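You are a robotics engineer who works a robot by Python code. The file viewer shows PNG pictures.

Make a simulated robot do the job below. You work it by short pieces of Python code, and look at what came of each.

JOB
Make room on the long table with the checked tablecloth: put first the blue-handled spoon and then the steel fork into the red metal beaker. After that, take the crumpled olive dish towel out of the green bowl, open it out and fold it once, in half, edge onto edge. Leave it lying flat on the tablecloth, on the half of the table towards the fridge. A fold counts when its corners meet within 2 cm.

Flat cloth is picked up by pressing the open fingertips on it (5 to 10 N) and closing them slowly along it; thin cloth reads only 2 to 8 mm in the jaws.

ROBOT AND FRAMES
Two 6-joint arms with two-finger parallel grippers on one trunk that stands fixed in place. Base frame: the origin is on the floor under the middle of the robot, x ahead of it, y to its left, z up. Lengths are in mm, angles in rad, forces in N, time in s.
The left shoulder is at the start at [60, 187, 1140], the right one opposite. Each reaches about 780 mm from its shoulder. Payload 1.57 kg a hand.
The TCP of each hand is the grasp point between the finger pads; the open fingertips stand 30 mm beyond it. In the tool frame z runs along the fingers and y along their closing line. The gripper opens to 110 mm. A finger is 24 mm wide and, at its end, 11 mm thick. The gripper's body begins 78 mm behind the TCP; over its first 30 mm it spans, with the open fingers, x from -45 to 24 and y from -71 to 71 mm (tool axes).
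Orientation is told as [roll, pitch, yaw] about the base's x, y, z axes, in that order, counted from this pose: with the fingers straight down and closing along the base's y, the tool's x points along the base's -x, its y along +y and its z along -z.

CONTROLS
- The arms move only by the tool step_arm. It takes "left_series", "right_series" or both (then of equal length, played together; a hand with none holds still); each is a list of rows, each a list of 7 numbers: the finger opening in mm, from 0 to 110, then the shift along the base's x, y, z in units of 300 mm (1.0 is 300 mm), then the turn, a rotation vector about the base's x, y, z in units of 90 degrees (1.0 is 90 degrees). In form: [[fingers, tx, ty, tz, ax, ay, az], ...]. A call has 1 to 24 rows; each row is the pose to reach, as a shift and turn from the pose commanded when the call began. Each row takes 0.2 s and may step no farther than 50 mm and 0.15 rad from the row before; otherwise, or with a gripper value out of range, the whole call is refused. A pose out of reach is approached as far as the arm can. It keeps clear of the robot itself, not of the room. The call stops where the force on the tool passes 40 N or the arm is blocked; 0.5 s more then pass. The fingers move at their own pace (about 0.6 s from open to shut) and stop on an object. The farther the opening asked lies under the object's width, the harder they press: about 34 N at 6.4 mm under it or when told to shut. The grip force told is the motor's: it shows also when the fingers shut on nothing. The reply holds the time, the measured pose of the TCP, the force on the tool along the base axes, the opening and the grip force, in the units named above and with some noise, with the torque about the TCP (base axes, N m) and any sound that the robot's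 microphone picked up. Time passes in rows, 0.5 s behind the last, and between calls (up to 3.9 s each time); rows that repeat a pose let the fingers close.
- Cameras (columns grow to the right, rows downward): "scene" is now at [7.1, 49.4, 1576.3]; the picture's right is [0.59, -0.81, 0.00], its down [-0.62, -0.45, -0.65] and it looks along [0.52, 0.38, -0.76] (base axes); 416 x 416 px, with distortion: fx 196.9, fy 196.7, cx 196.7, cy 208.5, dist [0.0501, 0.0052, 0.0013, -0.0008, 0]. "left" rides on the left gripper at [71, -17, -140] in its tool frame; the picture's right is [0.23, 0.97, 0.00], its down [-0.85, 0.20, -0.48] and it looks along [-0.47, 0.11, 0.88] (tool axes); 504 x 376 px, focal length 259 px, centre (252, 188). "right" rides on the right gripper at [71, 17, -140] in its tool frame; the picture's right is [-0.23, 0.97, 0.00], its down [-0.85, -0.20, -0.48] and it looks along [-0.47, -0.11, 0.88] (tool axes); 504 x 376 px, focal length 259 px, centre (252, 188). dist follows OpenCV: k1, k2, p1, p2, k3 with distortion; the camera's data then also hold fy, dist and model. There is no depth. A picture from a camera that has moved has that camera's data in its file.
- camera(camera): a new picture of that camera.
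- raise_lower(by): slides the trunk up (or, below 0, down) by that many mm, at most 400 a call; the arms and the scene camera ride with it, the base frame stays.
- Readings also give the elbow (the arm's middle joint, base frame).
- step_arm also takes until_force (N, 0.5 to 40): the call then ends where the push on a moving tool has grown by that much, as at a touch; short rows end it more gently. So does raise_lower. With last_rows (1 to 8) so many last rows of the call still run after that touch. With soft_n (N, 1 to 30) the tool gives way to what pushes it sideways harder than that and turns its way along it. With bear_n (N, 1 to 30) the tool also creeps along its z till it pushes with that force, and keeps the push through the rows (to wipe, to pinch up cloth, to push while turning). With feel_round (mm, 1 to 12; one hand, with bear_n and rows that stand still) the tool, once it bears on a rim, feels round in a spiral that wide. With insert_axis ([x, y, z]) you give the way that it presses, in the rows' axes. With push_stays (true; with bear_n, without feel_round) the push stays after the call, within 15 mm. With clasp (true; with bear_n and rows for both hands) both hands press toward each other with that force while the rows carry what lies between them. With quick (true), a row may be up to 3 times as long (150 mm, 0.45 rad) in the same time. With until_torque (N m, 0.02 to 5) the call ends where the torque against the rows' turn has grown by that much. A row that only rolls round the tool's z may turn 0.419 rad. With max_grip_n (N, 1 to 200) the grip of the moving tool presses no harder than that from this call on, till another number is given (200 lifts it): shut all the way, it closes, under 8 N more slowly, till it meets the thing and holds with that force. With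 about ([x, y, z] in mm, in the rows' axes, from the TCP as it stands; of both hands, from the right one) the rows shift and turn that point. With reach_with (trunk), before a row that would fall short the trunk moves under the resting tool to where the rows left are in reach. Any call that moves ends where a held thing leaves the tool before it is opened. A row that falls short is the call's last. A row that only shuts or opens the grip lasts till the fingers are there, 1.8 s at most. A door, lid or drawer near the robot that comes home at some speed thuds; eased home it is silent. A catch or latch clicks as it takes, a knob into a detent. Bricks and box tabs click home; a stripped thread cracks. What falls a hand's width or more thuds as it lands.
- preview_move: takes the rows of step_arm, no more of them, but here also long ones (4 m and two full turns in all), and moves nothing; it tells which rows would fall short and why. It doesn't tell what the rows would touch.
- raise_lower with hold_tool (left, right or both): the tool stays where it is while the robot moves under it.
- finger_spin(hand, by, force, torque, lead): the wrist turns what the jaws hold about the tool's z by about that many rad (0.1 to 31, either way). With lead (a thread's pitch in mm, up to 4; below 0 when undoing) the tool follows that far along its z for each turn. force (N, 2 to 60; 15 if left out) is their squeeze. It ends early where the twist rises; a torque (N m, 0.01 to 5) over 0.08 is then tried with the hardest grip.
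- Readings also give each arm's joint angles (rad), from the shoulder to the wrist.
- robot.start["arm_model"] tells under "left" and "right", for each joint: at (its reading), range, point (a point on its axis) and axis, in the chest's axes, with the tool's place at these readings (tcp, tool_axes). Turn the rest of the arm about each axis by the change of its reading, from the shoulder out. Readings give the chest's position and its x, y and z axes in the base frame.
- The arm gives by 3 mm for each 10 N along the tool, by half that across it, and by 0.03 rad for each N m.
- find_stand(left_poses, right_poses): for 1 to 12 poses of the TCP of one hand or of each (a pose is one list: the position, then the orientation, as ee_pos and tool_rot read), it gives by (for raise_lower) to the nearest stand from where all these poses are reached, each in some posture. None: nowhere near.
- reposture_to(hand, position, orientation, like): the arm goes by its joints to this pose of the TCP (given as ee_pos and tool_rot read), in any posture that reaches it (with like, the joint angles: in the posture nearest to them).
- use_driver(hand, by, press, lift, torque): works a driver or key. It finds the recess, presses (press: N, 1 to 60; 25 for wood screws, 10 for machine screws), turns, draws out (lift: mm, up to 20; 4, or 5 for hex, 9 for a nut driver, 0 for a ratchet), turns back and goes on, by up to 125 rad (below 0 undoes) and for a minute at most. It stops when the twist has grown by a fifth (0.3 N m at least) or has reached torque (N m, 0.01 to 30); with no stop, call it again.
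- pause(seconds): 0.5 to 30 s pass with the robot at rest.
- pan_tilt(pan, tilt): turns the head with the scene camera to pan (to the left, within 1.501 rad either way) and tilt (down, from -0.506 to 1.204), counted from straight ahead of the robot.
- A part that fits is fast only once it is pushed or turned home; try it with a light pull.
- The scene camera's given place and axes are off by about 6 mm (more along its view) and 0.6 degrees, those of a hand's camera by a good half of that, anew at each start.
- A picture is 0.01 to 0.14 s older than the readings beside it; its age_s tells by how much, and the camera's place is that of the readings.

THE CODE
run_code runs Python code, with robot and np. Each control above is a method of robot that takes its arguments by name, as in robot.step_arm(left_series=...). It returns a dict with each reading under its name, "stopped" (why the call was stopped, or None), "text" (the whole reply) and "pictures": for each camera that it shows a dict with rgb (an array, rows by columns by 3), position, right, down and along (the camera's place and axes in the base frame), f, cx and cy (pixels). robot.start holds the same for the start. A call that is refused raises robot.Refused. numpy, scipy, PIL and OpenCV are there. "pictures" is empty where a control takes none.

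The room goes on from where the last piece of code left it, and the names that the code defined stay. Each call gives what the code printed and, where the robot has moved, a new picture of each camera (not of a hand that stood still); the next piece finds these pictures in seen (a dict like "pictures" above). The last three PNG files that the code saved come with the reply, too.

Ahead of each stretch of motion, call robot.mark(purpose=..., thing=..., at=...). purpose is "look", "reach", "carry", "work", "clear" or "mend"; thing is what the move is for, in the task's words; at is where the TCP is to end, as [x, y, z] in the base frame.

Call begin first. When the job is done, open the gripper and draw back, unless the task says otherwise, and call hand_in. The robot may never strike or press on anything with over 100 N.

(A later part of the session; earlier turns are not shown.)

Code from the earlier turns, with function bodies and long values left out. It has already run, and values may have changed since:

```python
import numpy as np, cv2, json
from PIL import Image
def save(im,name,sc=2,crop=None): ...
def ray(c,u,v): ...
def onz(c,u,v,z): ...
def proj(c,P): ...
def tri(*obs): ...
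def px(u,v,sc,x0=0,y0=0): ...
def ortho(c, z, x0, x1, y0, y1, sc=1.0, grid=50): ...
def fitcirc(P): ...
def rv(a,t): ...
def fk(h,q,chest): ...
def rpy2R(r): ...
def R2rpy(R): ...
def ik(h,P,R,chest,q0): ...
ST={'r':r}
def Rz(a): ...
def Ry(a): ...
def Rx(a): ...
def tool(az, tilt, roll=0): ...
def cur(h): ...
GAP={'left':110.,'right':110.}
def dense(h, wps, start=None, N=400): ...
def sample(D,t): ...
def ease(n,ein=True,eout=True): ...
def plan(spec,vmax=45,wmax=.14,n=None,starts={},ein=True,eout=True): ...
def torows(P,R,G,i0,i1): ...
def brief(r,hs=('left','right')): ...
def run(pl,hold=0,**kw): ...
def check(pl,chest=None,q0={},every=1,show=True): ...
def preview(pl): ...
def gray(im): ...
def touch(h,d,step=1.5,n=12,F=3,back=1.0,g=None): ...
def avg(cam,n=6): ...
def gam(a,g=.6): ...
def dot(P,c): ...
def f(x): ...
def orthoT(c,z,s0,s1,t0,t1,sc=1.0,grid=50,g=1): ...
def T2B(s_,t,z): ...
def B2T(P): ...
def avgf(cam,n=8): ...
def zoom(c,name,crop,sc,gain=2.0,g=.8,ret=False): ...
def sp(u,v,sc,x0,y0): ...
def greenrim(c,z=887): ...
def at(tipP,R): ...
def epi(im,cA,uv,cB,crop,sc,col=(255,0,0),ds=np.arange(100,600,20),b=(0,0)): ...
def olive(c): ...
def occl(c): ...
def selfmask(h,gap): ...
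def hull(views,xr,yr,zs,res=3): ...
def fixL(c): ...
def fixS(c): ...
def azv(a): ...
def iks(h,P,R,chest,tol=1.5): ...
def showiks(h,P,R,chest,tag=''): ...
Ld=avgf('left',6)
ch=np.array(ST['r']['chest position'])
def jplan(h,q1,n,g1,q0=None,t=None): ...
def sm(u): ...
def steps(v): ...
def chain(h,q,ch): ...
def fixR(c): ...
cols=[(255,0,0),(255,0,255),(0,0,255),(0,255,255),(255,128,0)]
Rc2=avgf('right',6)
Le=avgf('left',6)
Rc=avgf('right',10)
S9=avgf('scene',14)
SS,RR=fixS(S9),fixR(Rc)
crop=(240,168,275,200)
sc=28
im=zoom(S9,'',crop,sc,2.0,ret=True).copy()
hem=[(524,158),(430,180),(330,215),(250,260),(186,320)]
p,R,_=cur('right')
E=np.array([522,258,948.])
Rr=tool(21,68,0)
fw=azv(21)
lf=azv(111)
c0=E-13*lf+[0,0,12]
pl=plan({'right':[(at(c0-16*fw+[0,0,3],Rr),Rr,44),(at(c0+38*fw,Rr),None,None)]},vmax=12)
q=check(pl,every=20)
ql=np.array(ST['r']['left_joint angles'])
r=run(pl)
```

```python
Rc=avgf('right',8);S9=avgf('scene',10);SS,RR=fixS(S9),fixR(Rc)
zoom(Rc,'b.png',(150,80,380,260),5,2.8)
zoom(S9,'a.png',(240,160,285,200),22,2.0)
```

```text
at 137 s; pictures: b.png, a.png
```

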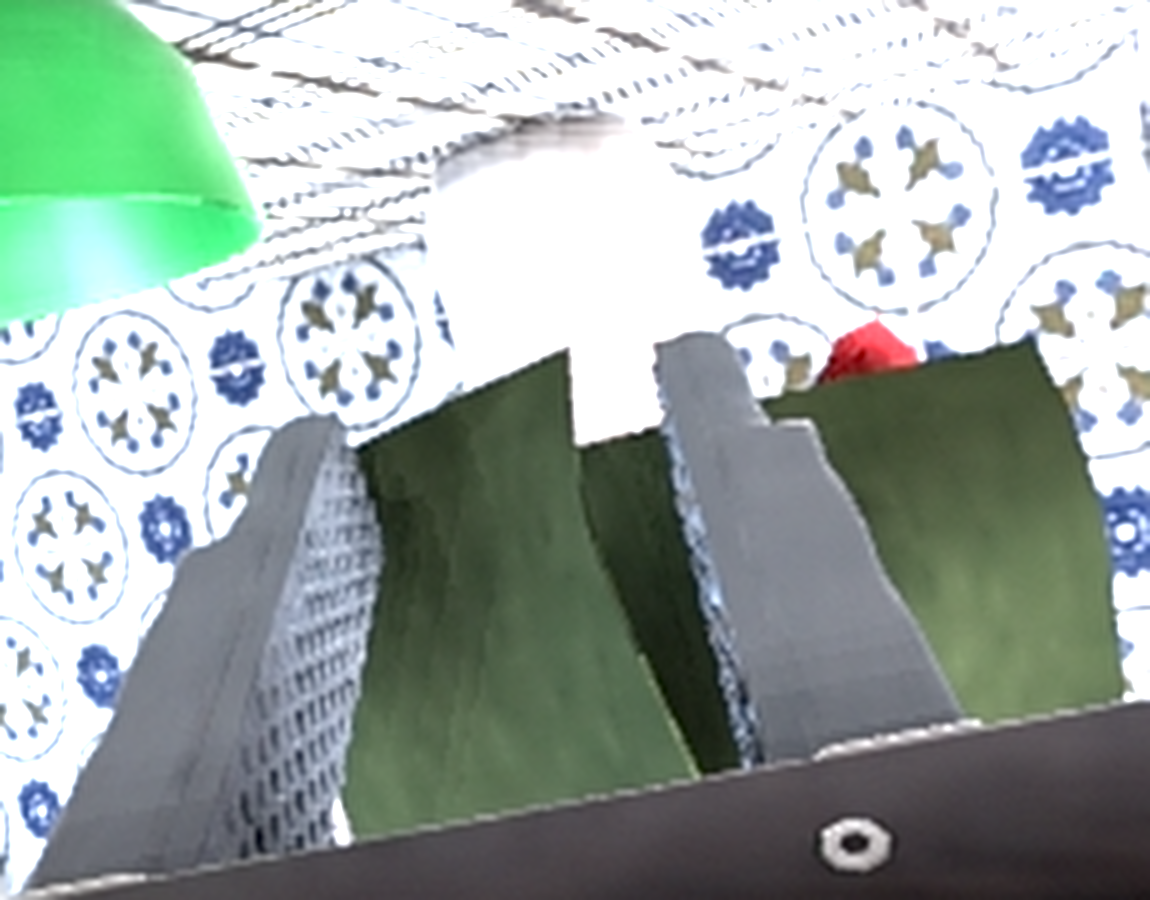

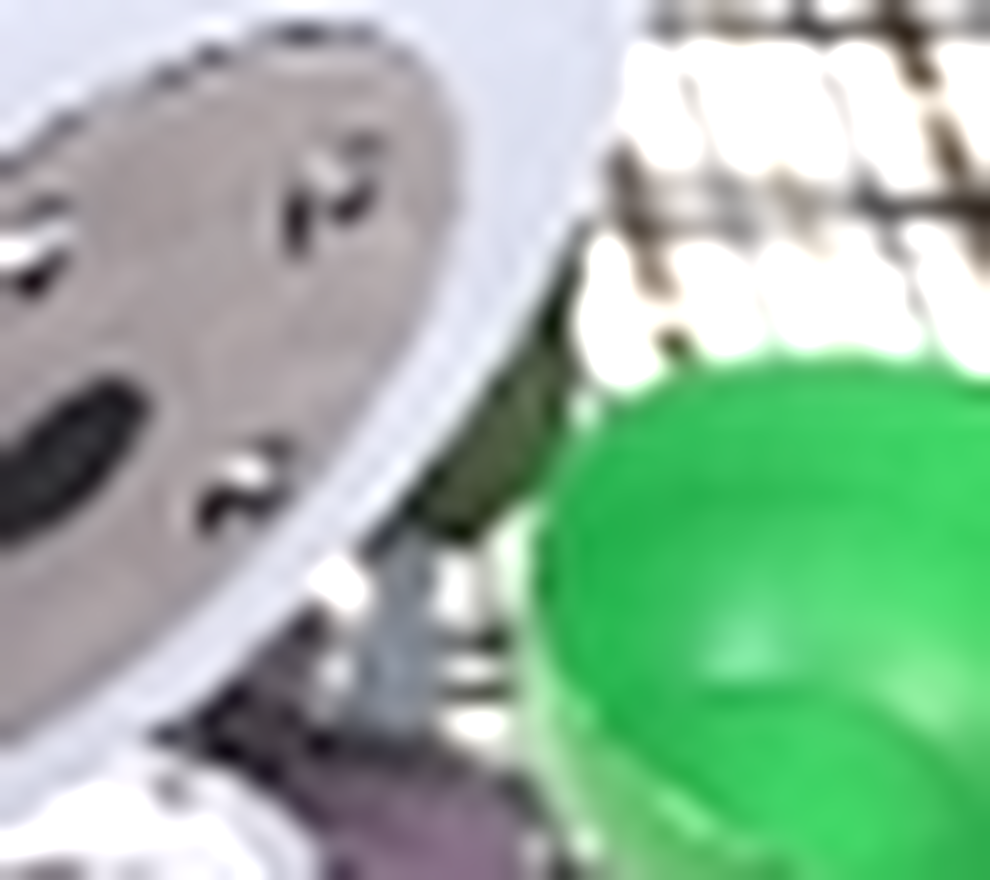

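```python
p,R,_=cur('right')
r=run(plan({'right':[(p+22*fw-3*lf+[0,0,-2],None,36)]},vmax=7))
Rc=avgf('right',8);zoom(Rc,'b.png',(150,80,380,260),5,2.8)
```

```text
t 138.8 stopped: None
  right [558.6, 253.1, 969.3] [-0.014, -1.193, 0.374] F [-0.1, -0.4, 0.1] gap 35.9 grip 0.1 q [-0.902, 1.133, 0.0, 1.312, 0.908, -0.653, -0.579]
   right joints allow a turn about the tool's z of: [3.491, -2.443] | chest position: [0.8, 0.5, 1138.7]
at 139 s; pictures: scene, right, b.png
```

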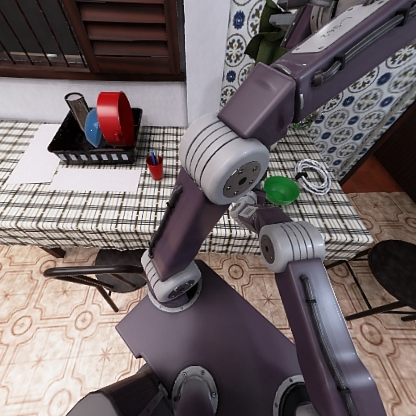

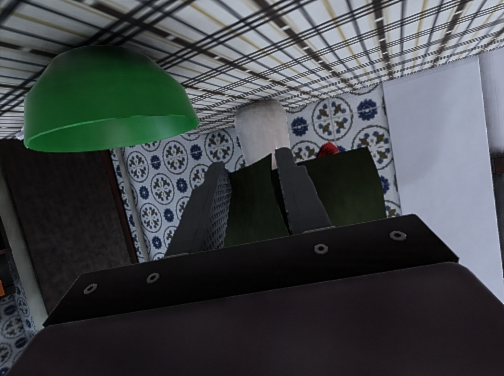

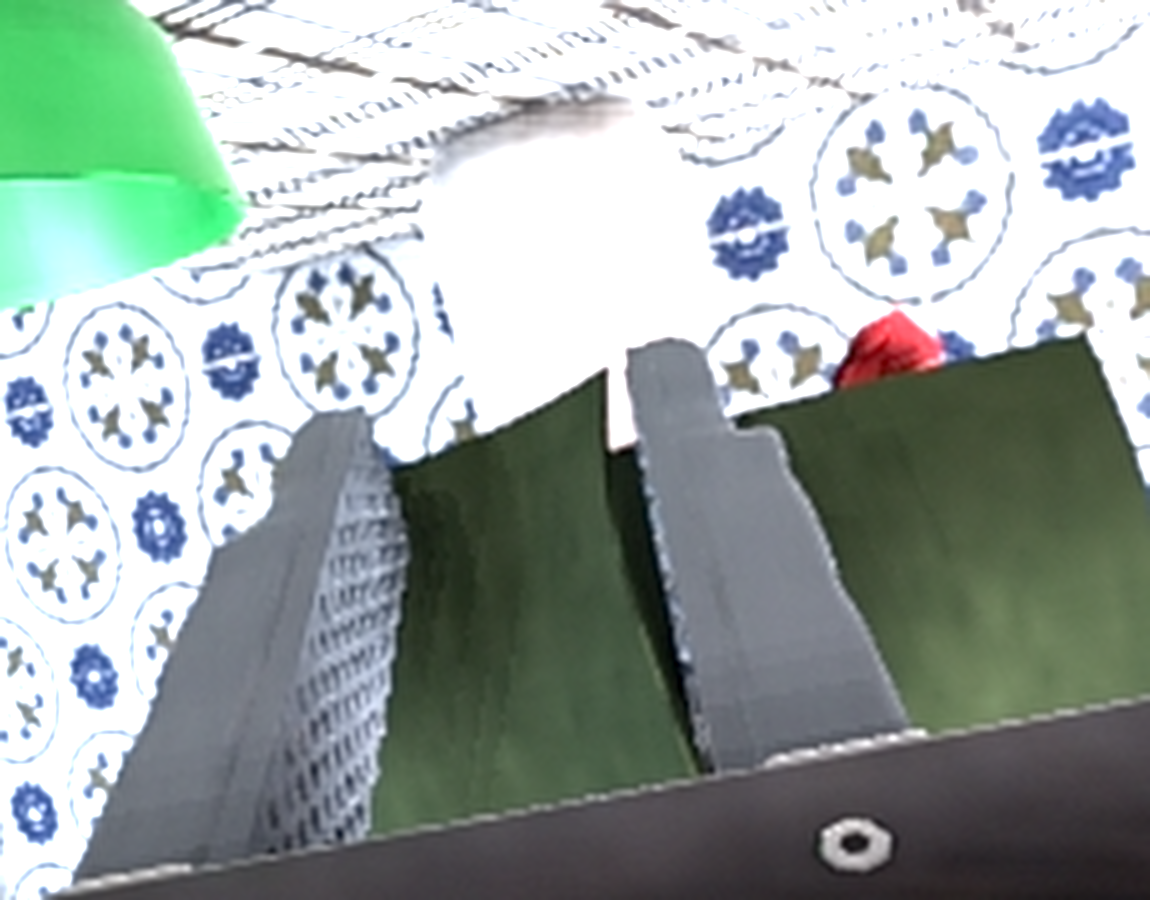

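```python
Rr=tool(8,68,0);fw=azv(8);lf=azv(98)
c1=E-24*lf+28*fw+[0,0,12]
pl=plan({'right':[(at(c1,Rr),Rr,66)]},vmax=10,wmax=.06)
q=check(pl,every=20)
gap_=np.linalg.norm(chain('left',ql,ch)[:,None]-chain('right',q['right'],ch)[None],axis=2).min();print(gap_);preview(pl)
if gap_>140 and q['right'][5]>-.95: r=run(pl)
```

```text
right 0 [559. 253. 969.] [-0.9   1.14  1.29  0.92 -0.65 -0.59] err 0.0 elb [ 230.   26. 1228.] wr [ 347.  174. 1059.]
right 6 [526. 234. 971.] [-1.02  1.13  1.31  1.28 -0.84 -0.73] err 0.0 elb [ 203.   43. 1232.] wr [ 302.  203. 1062.]
161.69585458281725
every row is in reach
t 140.8 stopped: None
  right [524.6, 234.7, 969.3] [0.002, -1.184, 0.144] F [-0.2, 0.5, -0.3] gap 66.0 grip 0.1 q [-1.016, 1.114, 0.0, 1.342, 1.262, -0.836, -0.707]
   right joints allow a turn about the tool's z of: [3.665, -2.269] | chest position: [0.6, 0.6, 1138.7]
at 141 s; pictures: scene, right
```

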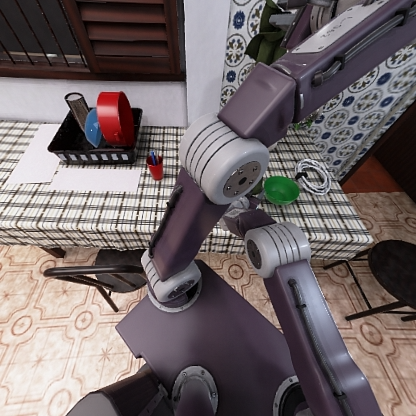

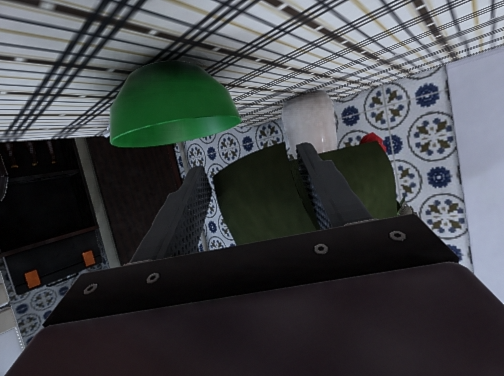

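```python
Rc=avgf('right',8);S9=avgf('scene',10);SS,RR=fixS(S9),fixR(Rc)
zoom(Rc,'b.png',(150,80,380,260),5,2.8)
zoom(S9,'a.png',(230,165,275,210),20,2.0)
```

```text
at 144 s; pictures: b.png, a.png
```

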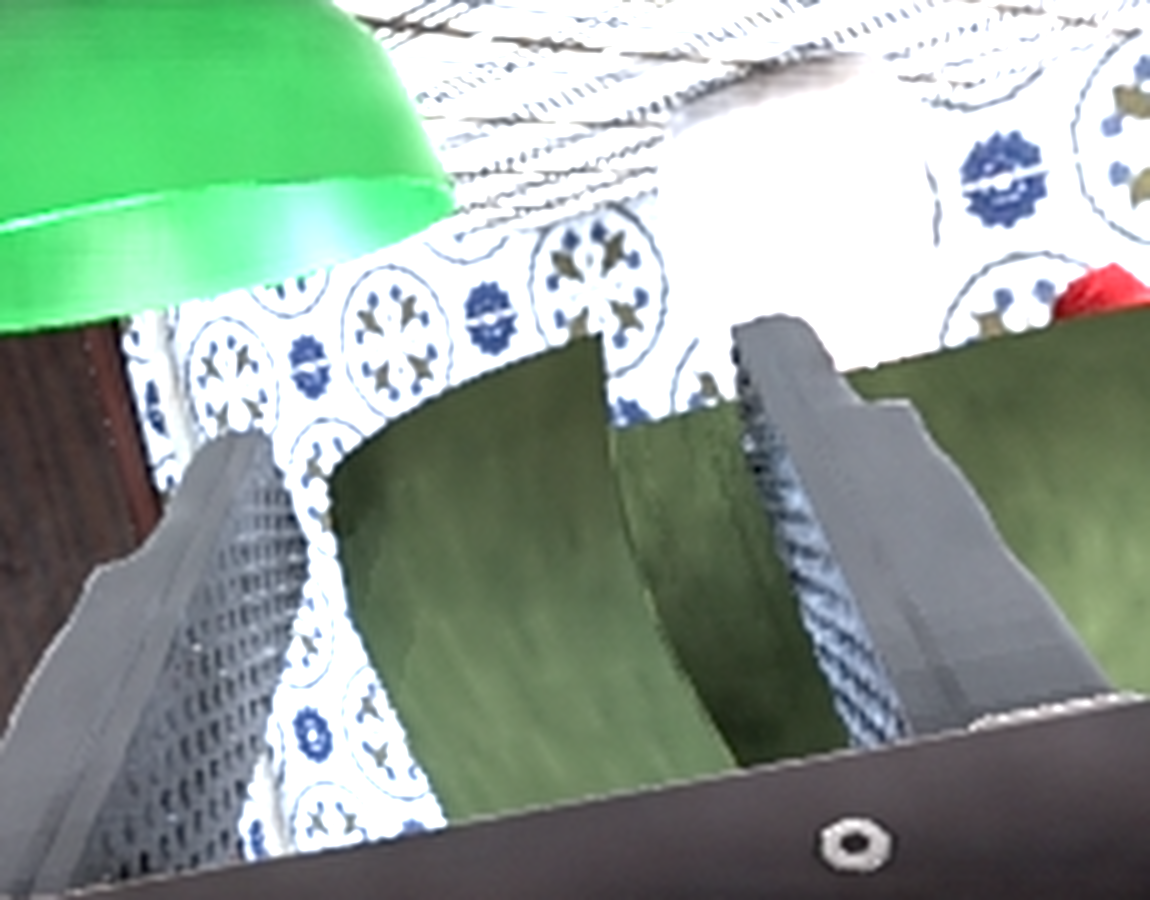

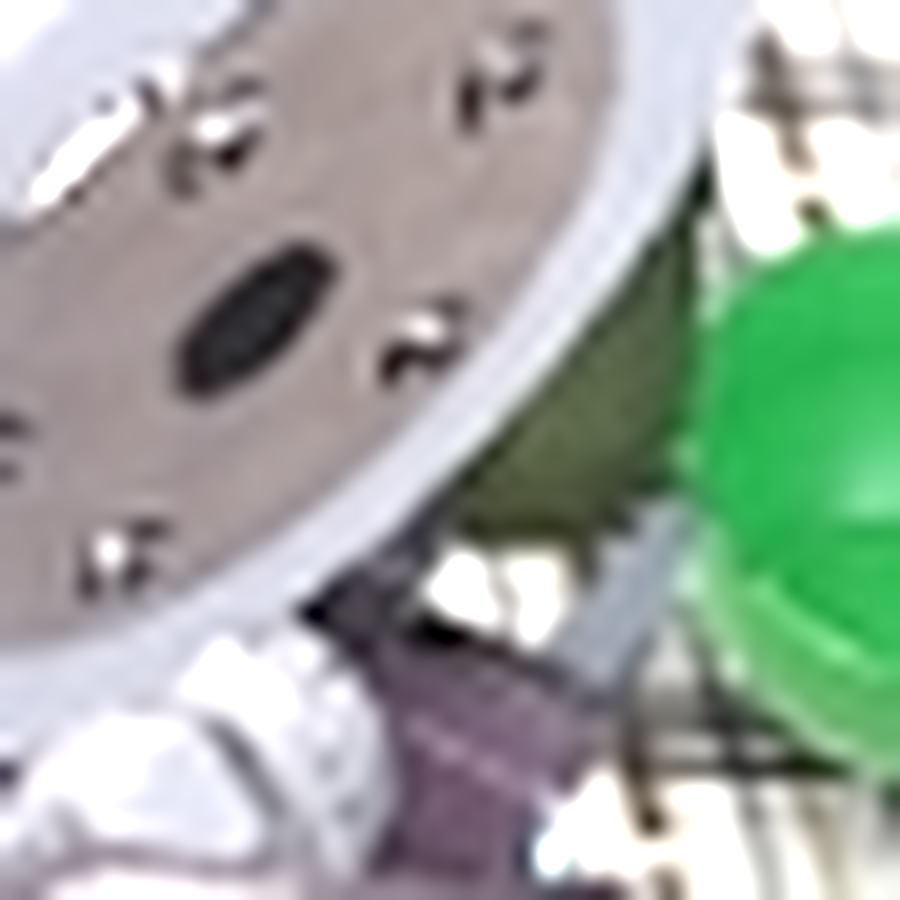

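```python
crop=(242,178,272,204);sc=34
S9=avgf('scene',14);SS=fixS(S9);SS['cx']-=1.5
im=zoom(S9,'',crop,sc,2.0,ret=True).copy()
p,R,_=cur('right')
hem=[(602,335),(540,352),(470,378),(400,415),(345,455)]
for (u_,v_),c_ in zip(hem,cols):
    epi(im,RR,px(u_,v_,5,150,80),SS,crop,sc,c_,ds=np.arange(150,250,10))
    o,d=ray(RR,*px(u_,v_,5,150,80));print([(R.T@(o+k*d-p)).round() for k in (160,170,180,190,200)])
for z in (30,0,-30):
  for y in (-33,-44):
    u_=(proj(SS,p+R@np.array([-12,y,z]))[0]-crop[:2]+.5)*sc;cv2.circle(im,tuple(u_.astype(int)),6,(255,255,0),-1)
Image.fromarray(im).save('a.png')
```

```text
[array([18., 15., 11.]), array([14., 15., 20.]), array([11., 15., 29.]), array([ 8., 15., 39.]), array([ 4., 14., 48.])]
[array([17.,  7., 10.]), array([14.,  6., 20.]), array([11.,  6., 29.]), array([ 7.,  5., 38.]), array([ 4.,  5., 48.])]
[array([16., -2.,  9.]), array([13., -3., 18.]), array([10., -4., 28.]), array([ 6., -5., 37.]), array([ 3., -6., 46.])]
[array([ 14., -11.,   7.]), array([ 11., -13.,  16.]), array([  7., -15.,  25.]), array([  4., -16.,  35.]), array([  0., -18.,  44.])]
[array([ 12., -19.,   4.]), array([  8., -21.,  13.]), array([  4., -23.,  23.]), array([  1., -25.,  32.]), array([ -3., -27.,  41.])]
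at 144 s; pictures: a.png
```

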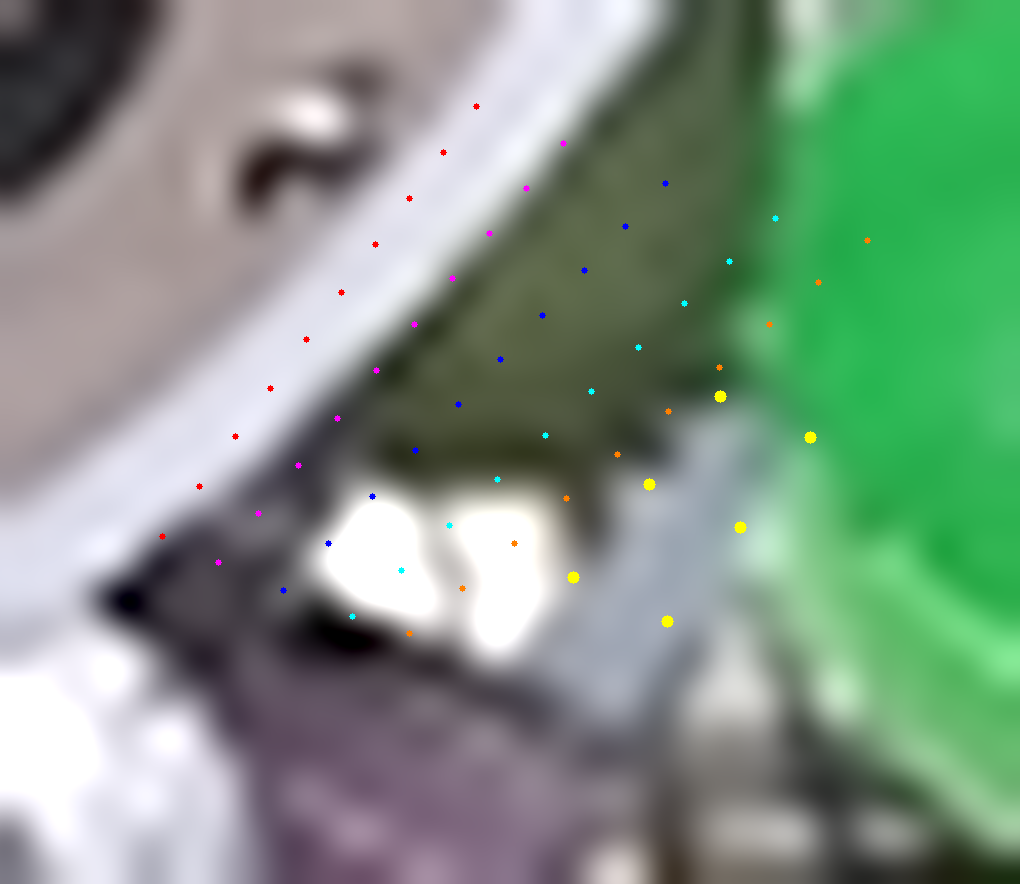

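```python
p,R,_=cur('right');tp=p+30*R[:,2]
Rr=tool(1,68,0)
pl=plan({'right':[(at(tp+15*fw-10*lf+[0,0,-2],R),R,66),(at(tp+15*fw-60*lf+[0,0,-2],Rr),Rr,60)]},vmax=8,wmax=.05)
q=check(pl,every=20)
gap_=np.linalg.norm(chain('left',ql,ch)[:,None]-chain('right',q['right'],ch)[None],axis=2).min();print(gap_)
if gap_>140 and q['right'][5]>-.95: r=run(pl)
Rc=avgf('right',8);S9=avgf('scene',10);SS,RR=fixS(S9),fixR(Rc)
zoom(Rc,'b.png',(150,80,380,260),5,2.8)
zoom(S9,'a.png',(240,170,285,215),20,2.0)
```

```text
right 0 [525. 235. 969.] [-1.01  1.13  1.32  1.27 -0.83 -0.72] err 0.0 elb [ 203.   43. 1232.] wr [ 302.  202. 1061.]
right 12 [547. 181. 967.] [-0.95  1.11  1.38  1.29 -0.88 -0.68] err 0.0 elb [ 217.   31. 1237.] wr [ 322.  177. 1058.]
179.48730123785037
t 146.5 stopped: None
  right [547.7, 180.0, 968.5] [0.001, -1.181, 0.019] F [-0.6, -0.1, -0.6] gap 60.9 grip 0.0 q [-0.946, 1.091, 0.0, 1.4, 1.292, -0.878, -0.679]
   right joints allow a turn about the tool's z of: [3.665, -2.269] | chest position: [0.8, 0.5, 1138.7]
at 147 s; pictures: scene, right, b.png, a.png
```

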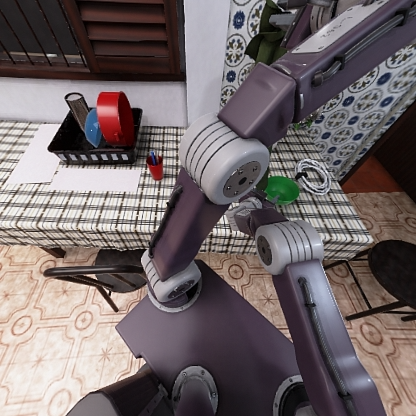

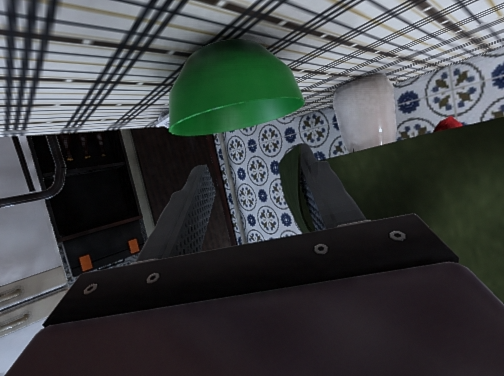

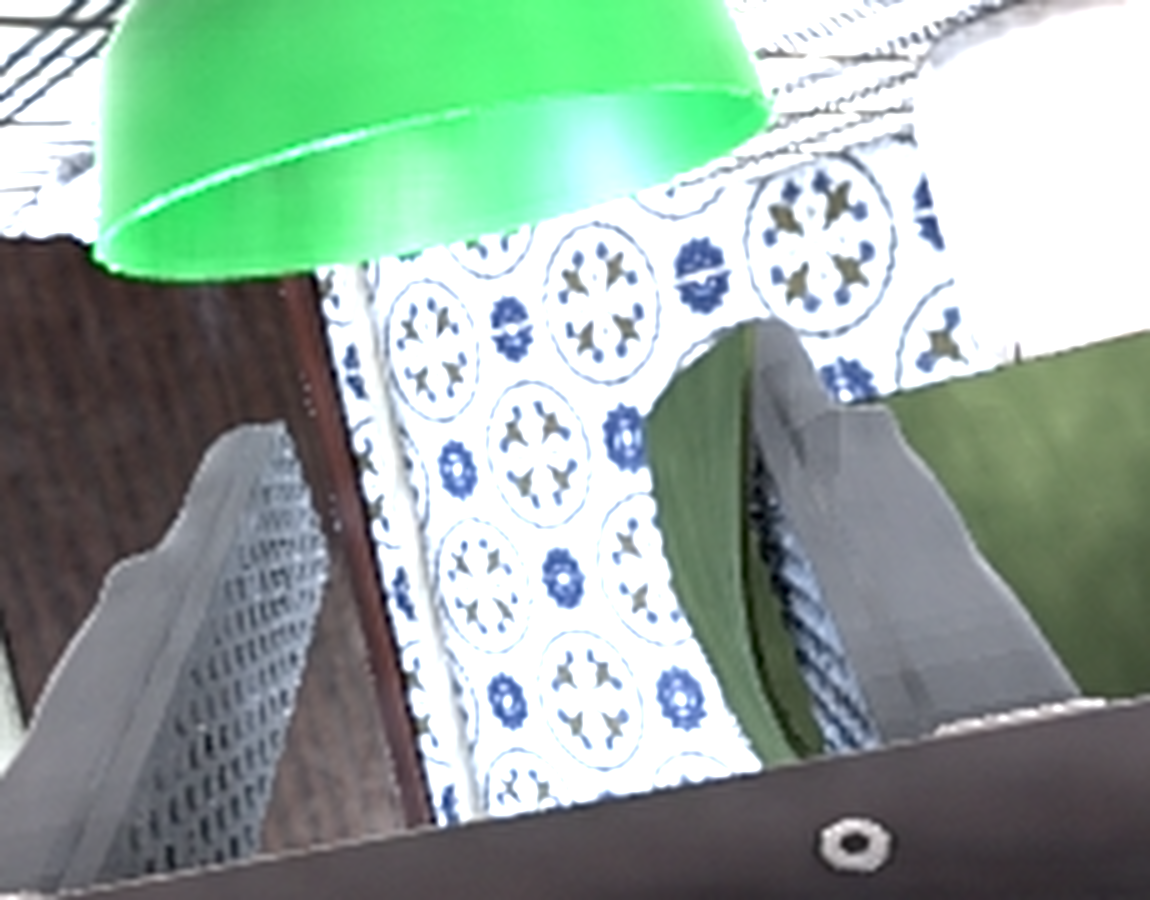

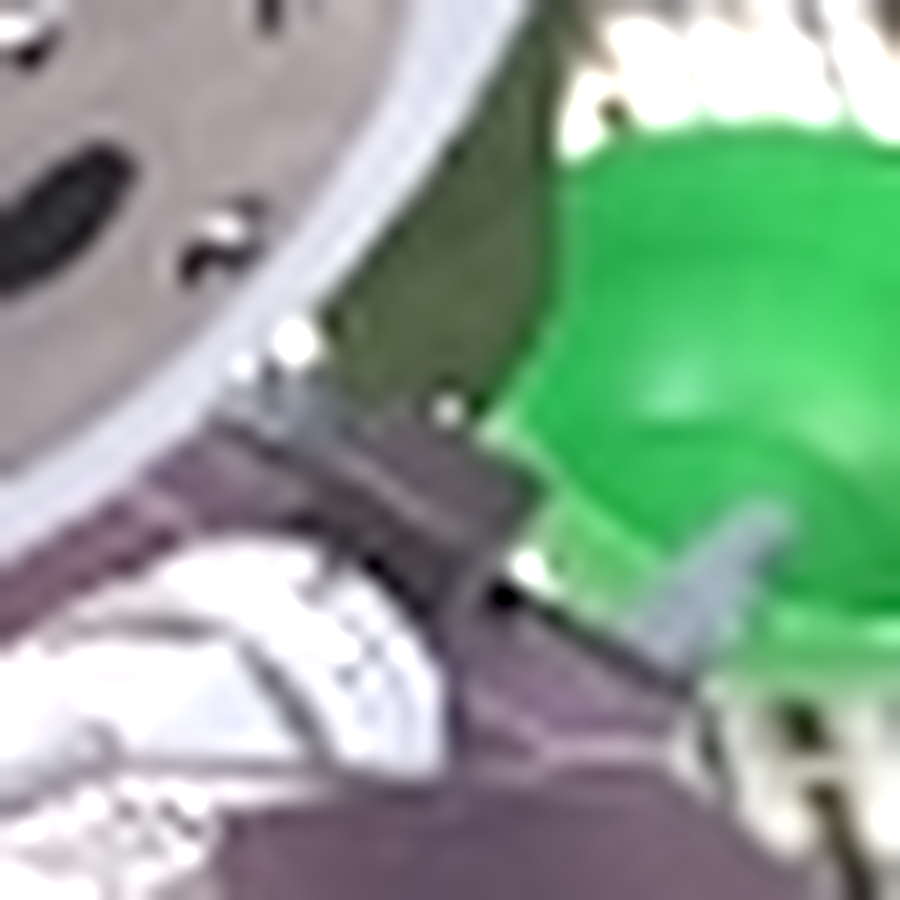

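```python
fw=azv(1);lf=azv(91);rows=[]
for g in (52,42,32,22,12,4,0,0):
    k=(60-g)/60;rows.append([g,*((22*k*lf+6*k*fw+[0,0,-2*k])/300),0,0,0])
r=robot.step_arm(right_series=[list(map(float,x)) for x in rows]);ST['r']=r;GAP['right']=0;brief(r,['right'])
Rc=avgf('right',8);S9=avgf('scene',10);SS,RR=fixS(S9),fixR(Rc)
zoom(Rc,'b.png',(190,110,340,250),7,2.8)
zoom(S9,'a.png',(240,170,285,215),20,2.0)
```

```text
t 148.2 stopped: None
  right [553.5, 203.6, 965.7] [0.012, -1.185, 0.002] F [-0.1, -0.1, -0.4] gap 1.9 grip 33.8 q [-0.965, 1.162, 0.0, 1.243, 1.375, -0.876, -0.784]
   right joints allow a turn about the tool's z of: [3.665, -2.094] | chest position: [0.8, 0.6, 1138.7]
at 150 s; pictures: scene, right, b.png, a.png
```

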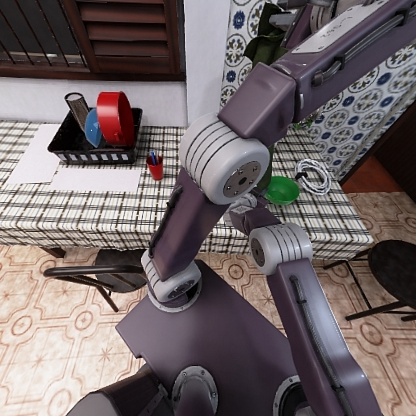

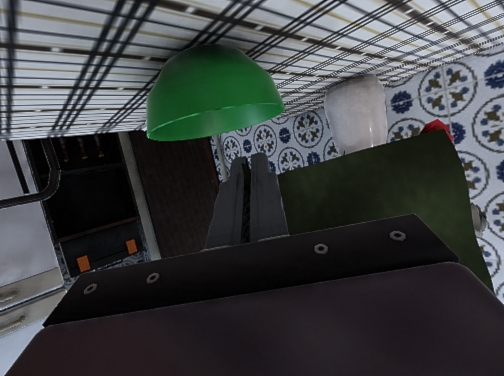

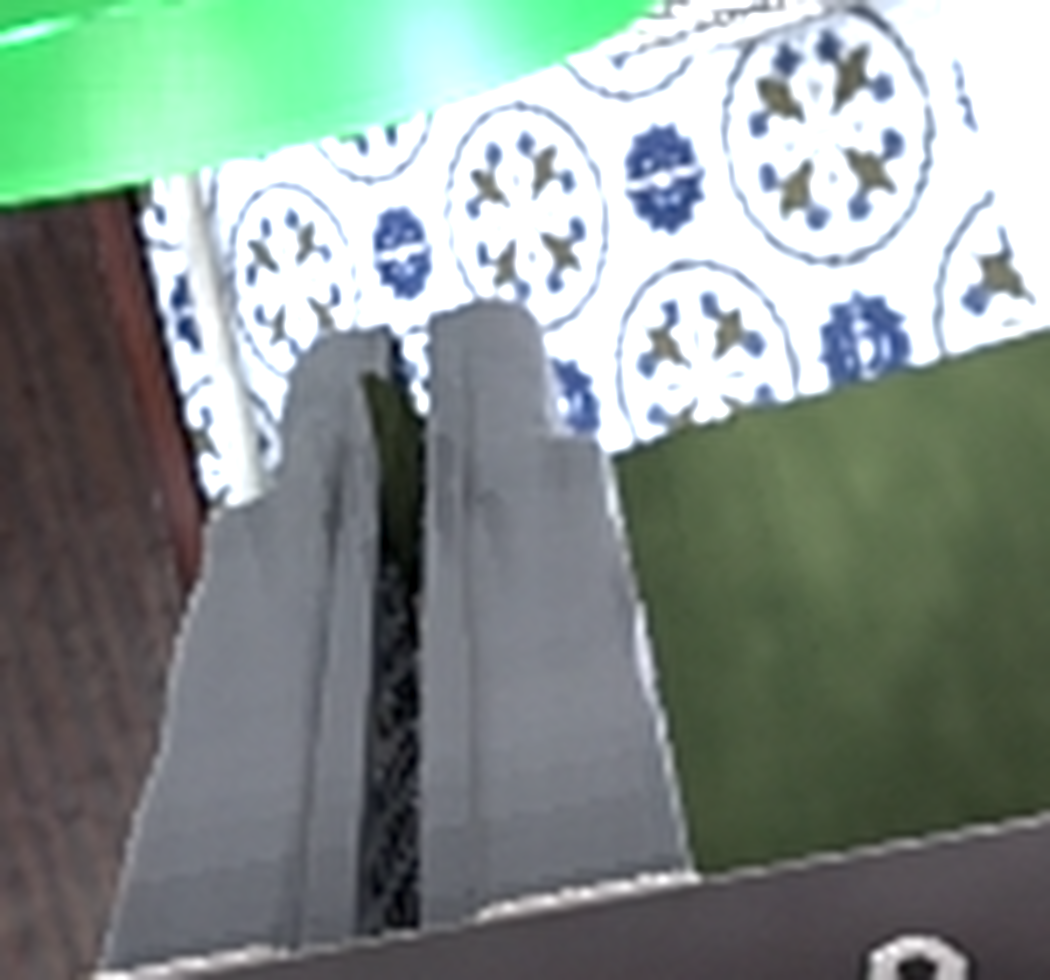

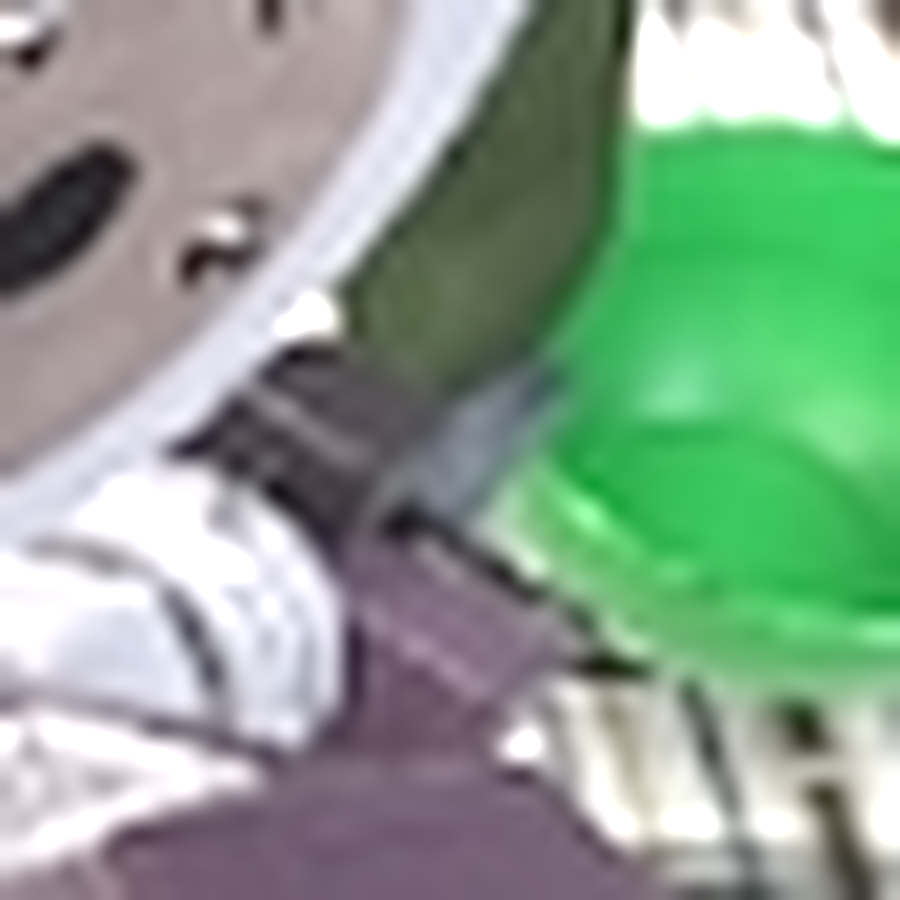

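```python
ch=np.array(ST['r']['chest position'])
def tips(h): p,R,_=cur(h);return p+30*R[:,2]
def sim2(pl,q0=None,every=2,chest=None):
    chest=ch if chest is None else chest
    q={h:np.array(ST['r'][h+'_joint angles']) if q0 is None else q0[h] for h in('left','right')}
    n=len(next(iter(pl.values()))[0])
    for i in range(n):
        e={'left':0,'right':0};tp={}
        for h in q:
            if h in pl: q[h],e[h]=ik(h,pl[h][0][i],pl[h][1][i],chest,q[h])
            f=fk(h,q[h],chest);tp[h]=f[0]+30*f[1][:,2]
        g=np.linalg.norm(chain('left',q['left'],chest)[:,None]-chain('right',q['right'],chest)[None],axis=2).min()
        if i%every==0 or i==n-1 or max(e.values())>3:
            print(i,'L',B2T(tp['left']).round(),q['left'][[0,1,3,4,5,6]].round(2),'%.0f'%e['left'],'| R',B2T(tp['right']).round(),q['right'][[0,1,3,4,5,6]].round(2),'%.0f'%e['right'],'| sep %.0f gap %.0f'%(np.linalg.norm(tp['left']-tp['right']),g))
    return q
def W_(s_,t,z,az,tilt,roll,g=None): R=tool(az,tilt,roll);return (at(T2B(s_,t,z),R),R,g)
print(B2T(tips('left')).round(),B2T(tips('right')).round(),np.linalg.norm(tips('left')-tips('right')))
plm=plan({'left':[W_(300,160,1380,62,72,-105),W_(140,140,1230,70,55,-90)],'right':[W_(610,120,1070,10,72,40),W_(590,130,1230,20,75,90)]},vmax=30,wmax=.11)
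qm=sim2(plm);preview(plm)
```

```text
[ 486.  157. 1464.] [608. 123. 954.] 525.1258081256861
0 L [ 486.  157. 1464.] [-0.27  0.26  0.98 -1.26  1.35 -0.84] 0 | R [608. 123. 954.] [-0.97  1.18  1.22  1.39 -0.87 -0.8 ] 0 | sep 525 gap 178
2 L [ 459.  158. 1456.] [-0.22  0.17  1.12 -1.25  1.3  -0.78] 0 | R [610. 122. 970.] [-0.96  1.13  1.28  1.34 -0.87 -0.88] 0 | sep 509 gap 188
4 L [ 409.  160. 1437.] [-0.11  0.04  1.34 -1.22  1.21 -0.68] 0 | R [ 611.  121. 1001.] [-0.95  1.03  1.38  1.27 -0.86 -1.03] 0 | sep 482 gap 204
6 L [ 361.  161. 1415.] [ 0.01 -0.06  1.52 -1.19  1.1  -0.61] 0 | R [ 611.  120. 1033.] [-0.93  0.93  1.47  1.2  -0.83 -1.21] 0 | sep 458 gap 218
8 L [ 316.  161. 1390.] [ 0.15 -0.15  1.67 -1.17  0.97 -0.55] 0 | R [ 610.  120. 1066.] [-0.92  0.84  1.53  1.16 -0.78 -1.42] 0 | sep 439 gap 231
10 L [ 274.  158. 1362.] [ 0.3  -0.2   1.78 -1.1   0.86 -0.53] 0 | R [ 608.  121. 1101.] [-0.91  0.76  1.56  1.14 -0.75 -1.65] 0 | sep 426 gap 238
12 L [ 233.  155. 1329.] [ 0.46 -0.22  1.86 -1.01  0.75 -0.54] 0 | R [ 605.  122. 1136.] [-0.9   0.68  1.57  1.15 -0.7  -1.91] 0 | sep 420 gap 241
14 L [ 194.  150. 1292.] [ 0.62 -0.22  1.93 -0.91  0.64 -0.58] 0 | R [ 600.  125. 1173.] [-0.89  0.61  1.54  1.19 -0.63 -2.2 ] 0 | sep 424 gap 242
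16 L [ 158.  144. 1252.] [ 0.77 -0.19  2.   -0.8   0.52 -0.63] 0 | R [ 594.  128. 1210.] [-0.88  0.55  1.49  1.29 -0.56 -2.56] 0 | sep 438 gap 241
18 L [ 140.  140. 1230.] [ 0.85 -0.17  2.03 -0.74  0.46 -0.67] 0 | R [ 590.  130. 1230.] [-0.88  0.53  1.45  1.39 -0.52 -2.78] 0 | sep 450 gap 241
every row is in reach
at 150 s; pictures: scene
```

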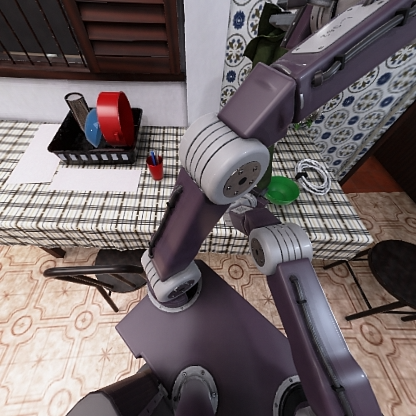

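```python
def azsh(h,P): d=np.array(P)-(ch+[59,187 if h=='left' else -187,0]);return float(np.degrees(np.arctan2(d[1],d[0])))
def Wp(h,s_,t,z,daz,tilt,roll,g=None): return W_(s_,t,z,azsh(h,T2B(s_,t,z))+daz,tilt,roll,g)
plm=plan({'left':[W_(300,160,1385,62,72,-105),W_(135,140,1230,70,55,-90)],
          'right':[Wp('right',605,120,1030,-8,68,25),Wp('right',600,122,1080,0,65,45),Wp('right',595,126,1170,0,60,72),Wp('right',590,130,1230,-6,56,90)]},vmax=30,wmax=.11)
qm=sim2(plm,every=1);preview(plm)
```

```text
0 L [ 486.  157. 1464.] [-0.27  0.26  0.98 -1.26  1.35 -0.84] 0 | R [608. 123. 954.] [-0.97  1.18  1.22  1.39 -0.87 -0.8 ] 0 | sep 525 gap 178
1 L [ 478.  157. 1462.] [-0.26  0.23  1.02 -1.26  1.33 -0.82] 0 | R [609. 123. 958.] [-0.96  1.15  1.26  1.34 -0.86 -0.79] 0 | sep 522 gap 183
2 L [ 461.  158. 1457.] [-0.22  0.18  1.1  -1.25  1.31 -0.79] 0 | R [609. 122. 965.] [-0.94  1.11  1.35  1.24 -0.84 -0.76] 0 | sep 515 gap 191
3 L [ 438.  159. 1450.] [-0.18  0.12  1.21 -1.23  1.27 -0.74] 0 | R [609. 121. 975.] [-0.92  1.05  1.45  1.1  -0.81 -0.73] 0 | sep 506 gap 205
4 L [ 416.  160. 1442.] [-0.13  0.06  1.3  -1.22  1.22 -0.7 ] 0 | R [609. 121. 985.] [-0.89  0.99  1.54  0.96 -0.78 -0.71] 0 | sep 497 gap 219
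5 L [ 393.  161. 1433.] [-0.07  0.01  1.39 -1.21  1.18 -0.67] 0 | R [609. 120. 996.] [-0.85  0.94  1.61  0.82 -0.74 -0.7 ] 0 | sep 489 gap 234
6 L [ 372.  161. 1423.] [-0.02 -0.04  1.47 -1.19  1.13 -0.64] 0 | R [ 608.  120. 1007.] [-0.82  0.89  1.67  0.68 -0.7  -0.7 ] 0 | sep 480 gap 249
7 L [ 351.  161. 1413.] [ 0.04 -0.08  1.54 -1.18  1.07 -0.61] 0 | R [ 607.  120. 1018.] [-0.78  0.84  1.71  0.54 -0.65 -0.69] 0 | sep 472 gap 264
8 L [ 330.  161. 1402.] [ 0.11 -0.12  1.61 -1.17  1.02 -0.59] 0 | R [ 605.  120. 1029.] [-0.74  0.79  1.73  0.4  -0.59 -0.68] 0 | sep 465 gap 277
9 L [ 310.  160. 1391.] [ 0.17 -0.15  1.67 -1.15  0.96 -0.57] 0 | R [ 604.  120. 1041.] [-0.72  0.75  1.73  0.31 -0.54 -0.73] 0 | sep 459 gap 286
10 L [ 291.  159. 1379.] [ 0.24 -0.18  1.72 -1.12  0.91 -0.56] 0 | R [ 603.  121. 1053.] [-0.7   0.72  1.73  0.23 -0.48 -0.77] 0 | sep 453 gap 292
11 L [ 272.  158. 1366.] [ 0.31 -0.2   1.76 -1.08  0.87 -0.56] 0 | R [ 601.  121. 1065.] [-0.68  0.69  1.71  0.13 -0.41 -0.79] 0 | sep 448 gap 298
12 L [ 253.  157. 1352.] [ 0.38 -0.21  1.8  -1.04  0.82 -0.56] 0 | R [ 600.  122. 1080.] [-0.66  0.65  1.69  0.01 -0.33 -0.79] 0 | sep 442 gap 302
13 L [ 235.  155. 1337.] [ 0.45 -0.22  1.83 -1.    0.77 -0.57] 0 | R [ 599.  123. 1097.] [-0.66  0.62  1.65 -0.02 -0.24 -0.88] 0 | sep 438 gap 301
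14 L [ 217.  153. 1321.] [ 0.52 -0.22  1.87 -0.95  0.71 -0.58] 0 | R [ 598.  123. 1117.] [-0.66  0.58  1.6  -0.05 -0.14 -0.95] 0 | sep 434 gap 300
15 L [ 200.  151. 1305.] [ 0.59 -0.22  1.9  -0.91  0.66 -0.6 ] 0 | R [ 597.  124. 1138.] [-0.66  0.55  1.54 -0.19 -0.03 -0.91] 0 | sep 432 gap 298
16 L [ 183.  149. 1287.] [ 0.66 -0.21  1.94 -0.86  0.61 -0.62] 0 | R [ 596.  125. 1160.] [-0.66  0.53  1.46  0.01  0.09 -1.22] 0 | sep 432 gap 296
17 L [ 167.  146. 1269.] [ 0.73 -0.2   1.97 -0.81  0.55 -0.64] 0 | R [ 594.  127. 1182.] [-0.68  0.53  1.36 -0.13  0.23 -1.18] 0 | sep 437 gap 291
18 L [ 151.  143. 1250.] [ 0.8  -0.19  2.   -0.76  0.5  -0.67] 0 | R [ 592.  128. 1205.] [-0.7   0.54  1.23 -0.21  0.38 -1.2 ] 0 | sep 444 gap 285
19 L [ 140.  141. 1237.] [ 0.85 -0.17  2.02 -0.73  0.47 -0.69] 0 | R [ 591.  129. 1222.] [-0.72  0.55  1.12 -0.24  0.5  -1.24] 0 | sep 451 gap 280
20 L [ 135.  140. 1230.] [ 0.87 -0.16  2.03 -0.71  0.45 -0.7 ] 0 | R [ 590.  130. 1230.] [-0.73  0.57  1.06 -0.25  0.56 -1.26] 0 | sep 455 gap 278
every row is in reach
at 150 s; pictures: scene
```

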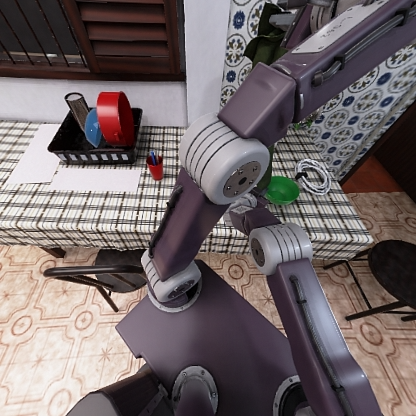

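```python
robot.mark(purpose='work',thing='olive dish towel',at=list(plm['right'][0][-1]))
r=run(plm)
```

```text
t 154.1 stopped: None
  left [279.5, 553.9, 1247.1] [0.964, -0.002, -0.348] F [-0.4, 0.9, -0.9] gap 13.6 grip 24.6 q [0.864, -0.182, 0.0, 2.044, -0.726, 0.449, -0.682]
  right [552.3, 210.3, 1247.1] [-0.975, 0.006, 2.14] F [-0.2, -0.1, 0.1] gap 1.9 grip 34.1 q [-0.73, 0.552, 0.0, 1.075, -0.257, 0.557, -1.265]
   left joints allow a turn about the tool's z of: [2.269, -3.665] | right joints allow a turn about the tool's z of: [4.189, -1.745] | chest position: [0.8, 2.1, 1139.1]
at 154 s; pictures: scene, right, left
```

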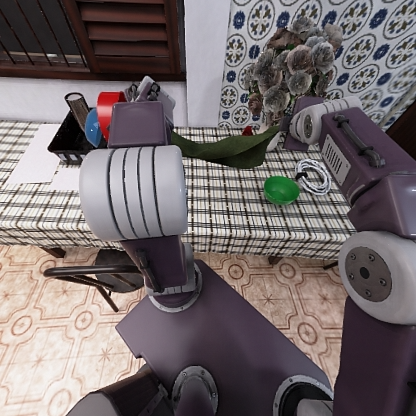

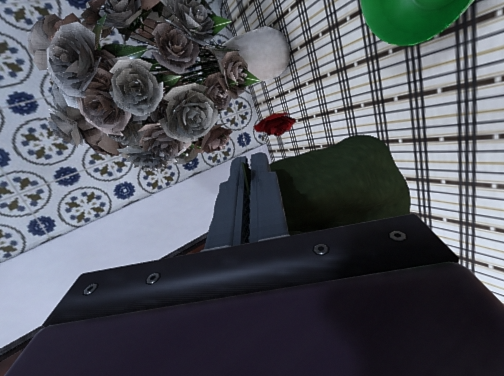

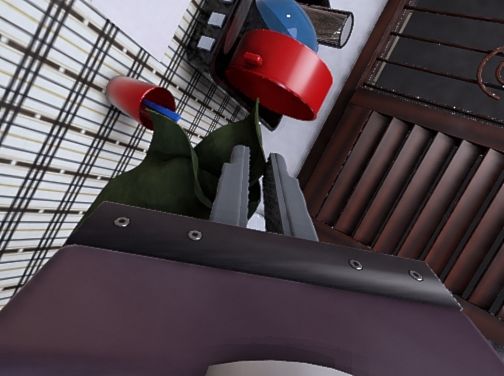

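```python
S9=avgf('scene',8);zoom(S9,'a.png',(110,70,330,240),6,1.7)
Rc=avgf('right',6);zoom(Rc,'b.png',(0,0,504,300),2.5,2.0)
Ld=avgf('left',6);zoom(Ld,'c.png',(0,0,504,300),2.5,2.0)
```

```text
at 156 s; pictures: a.png, b.png, c.png
```

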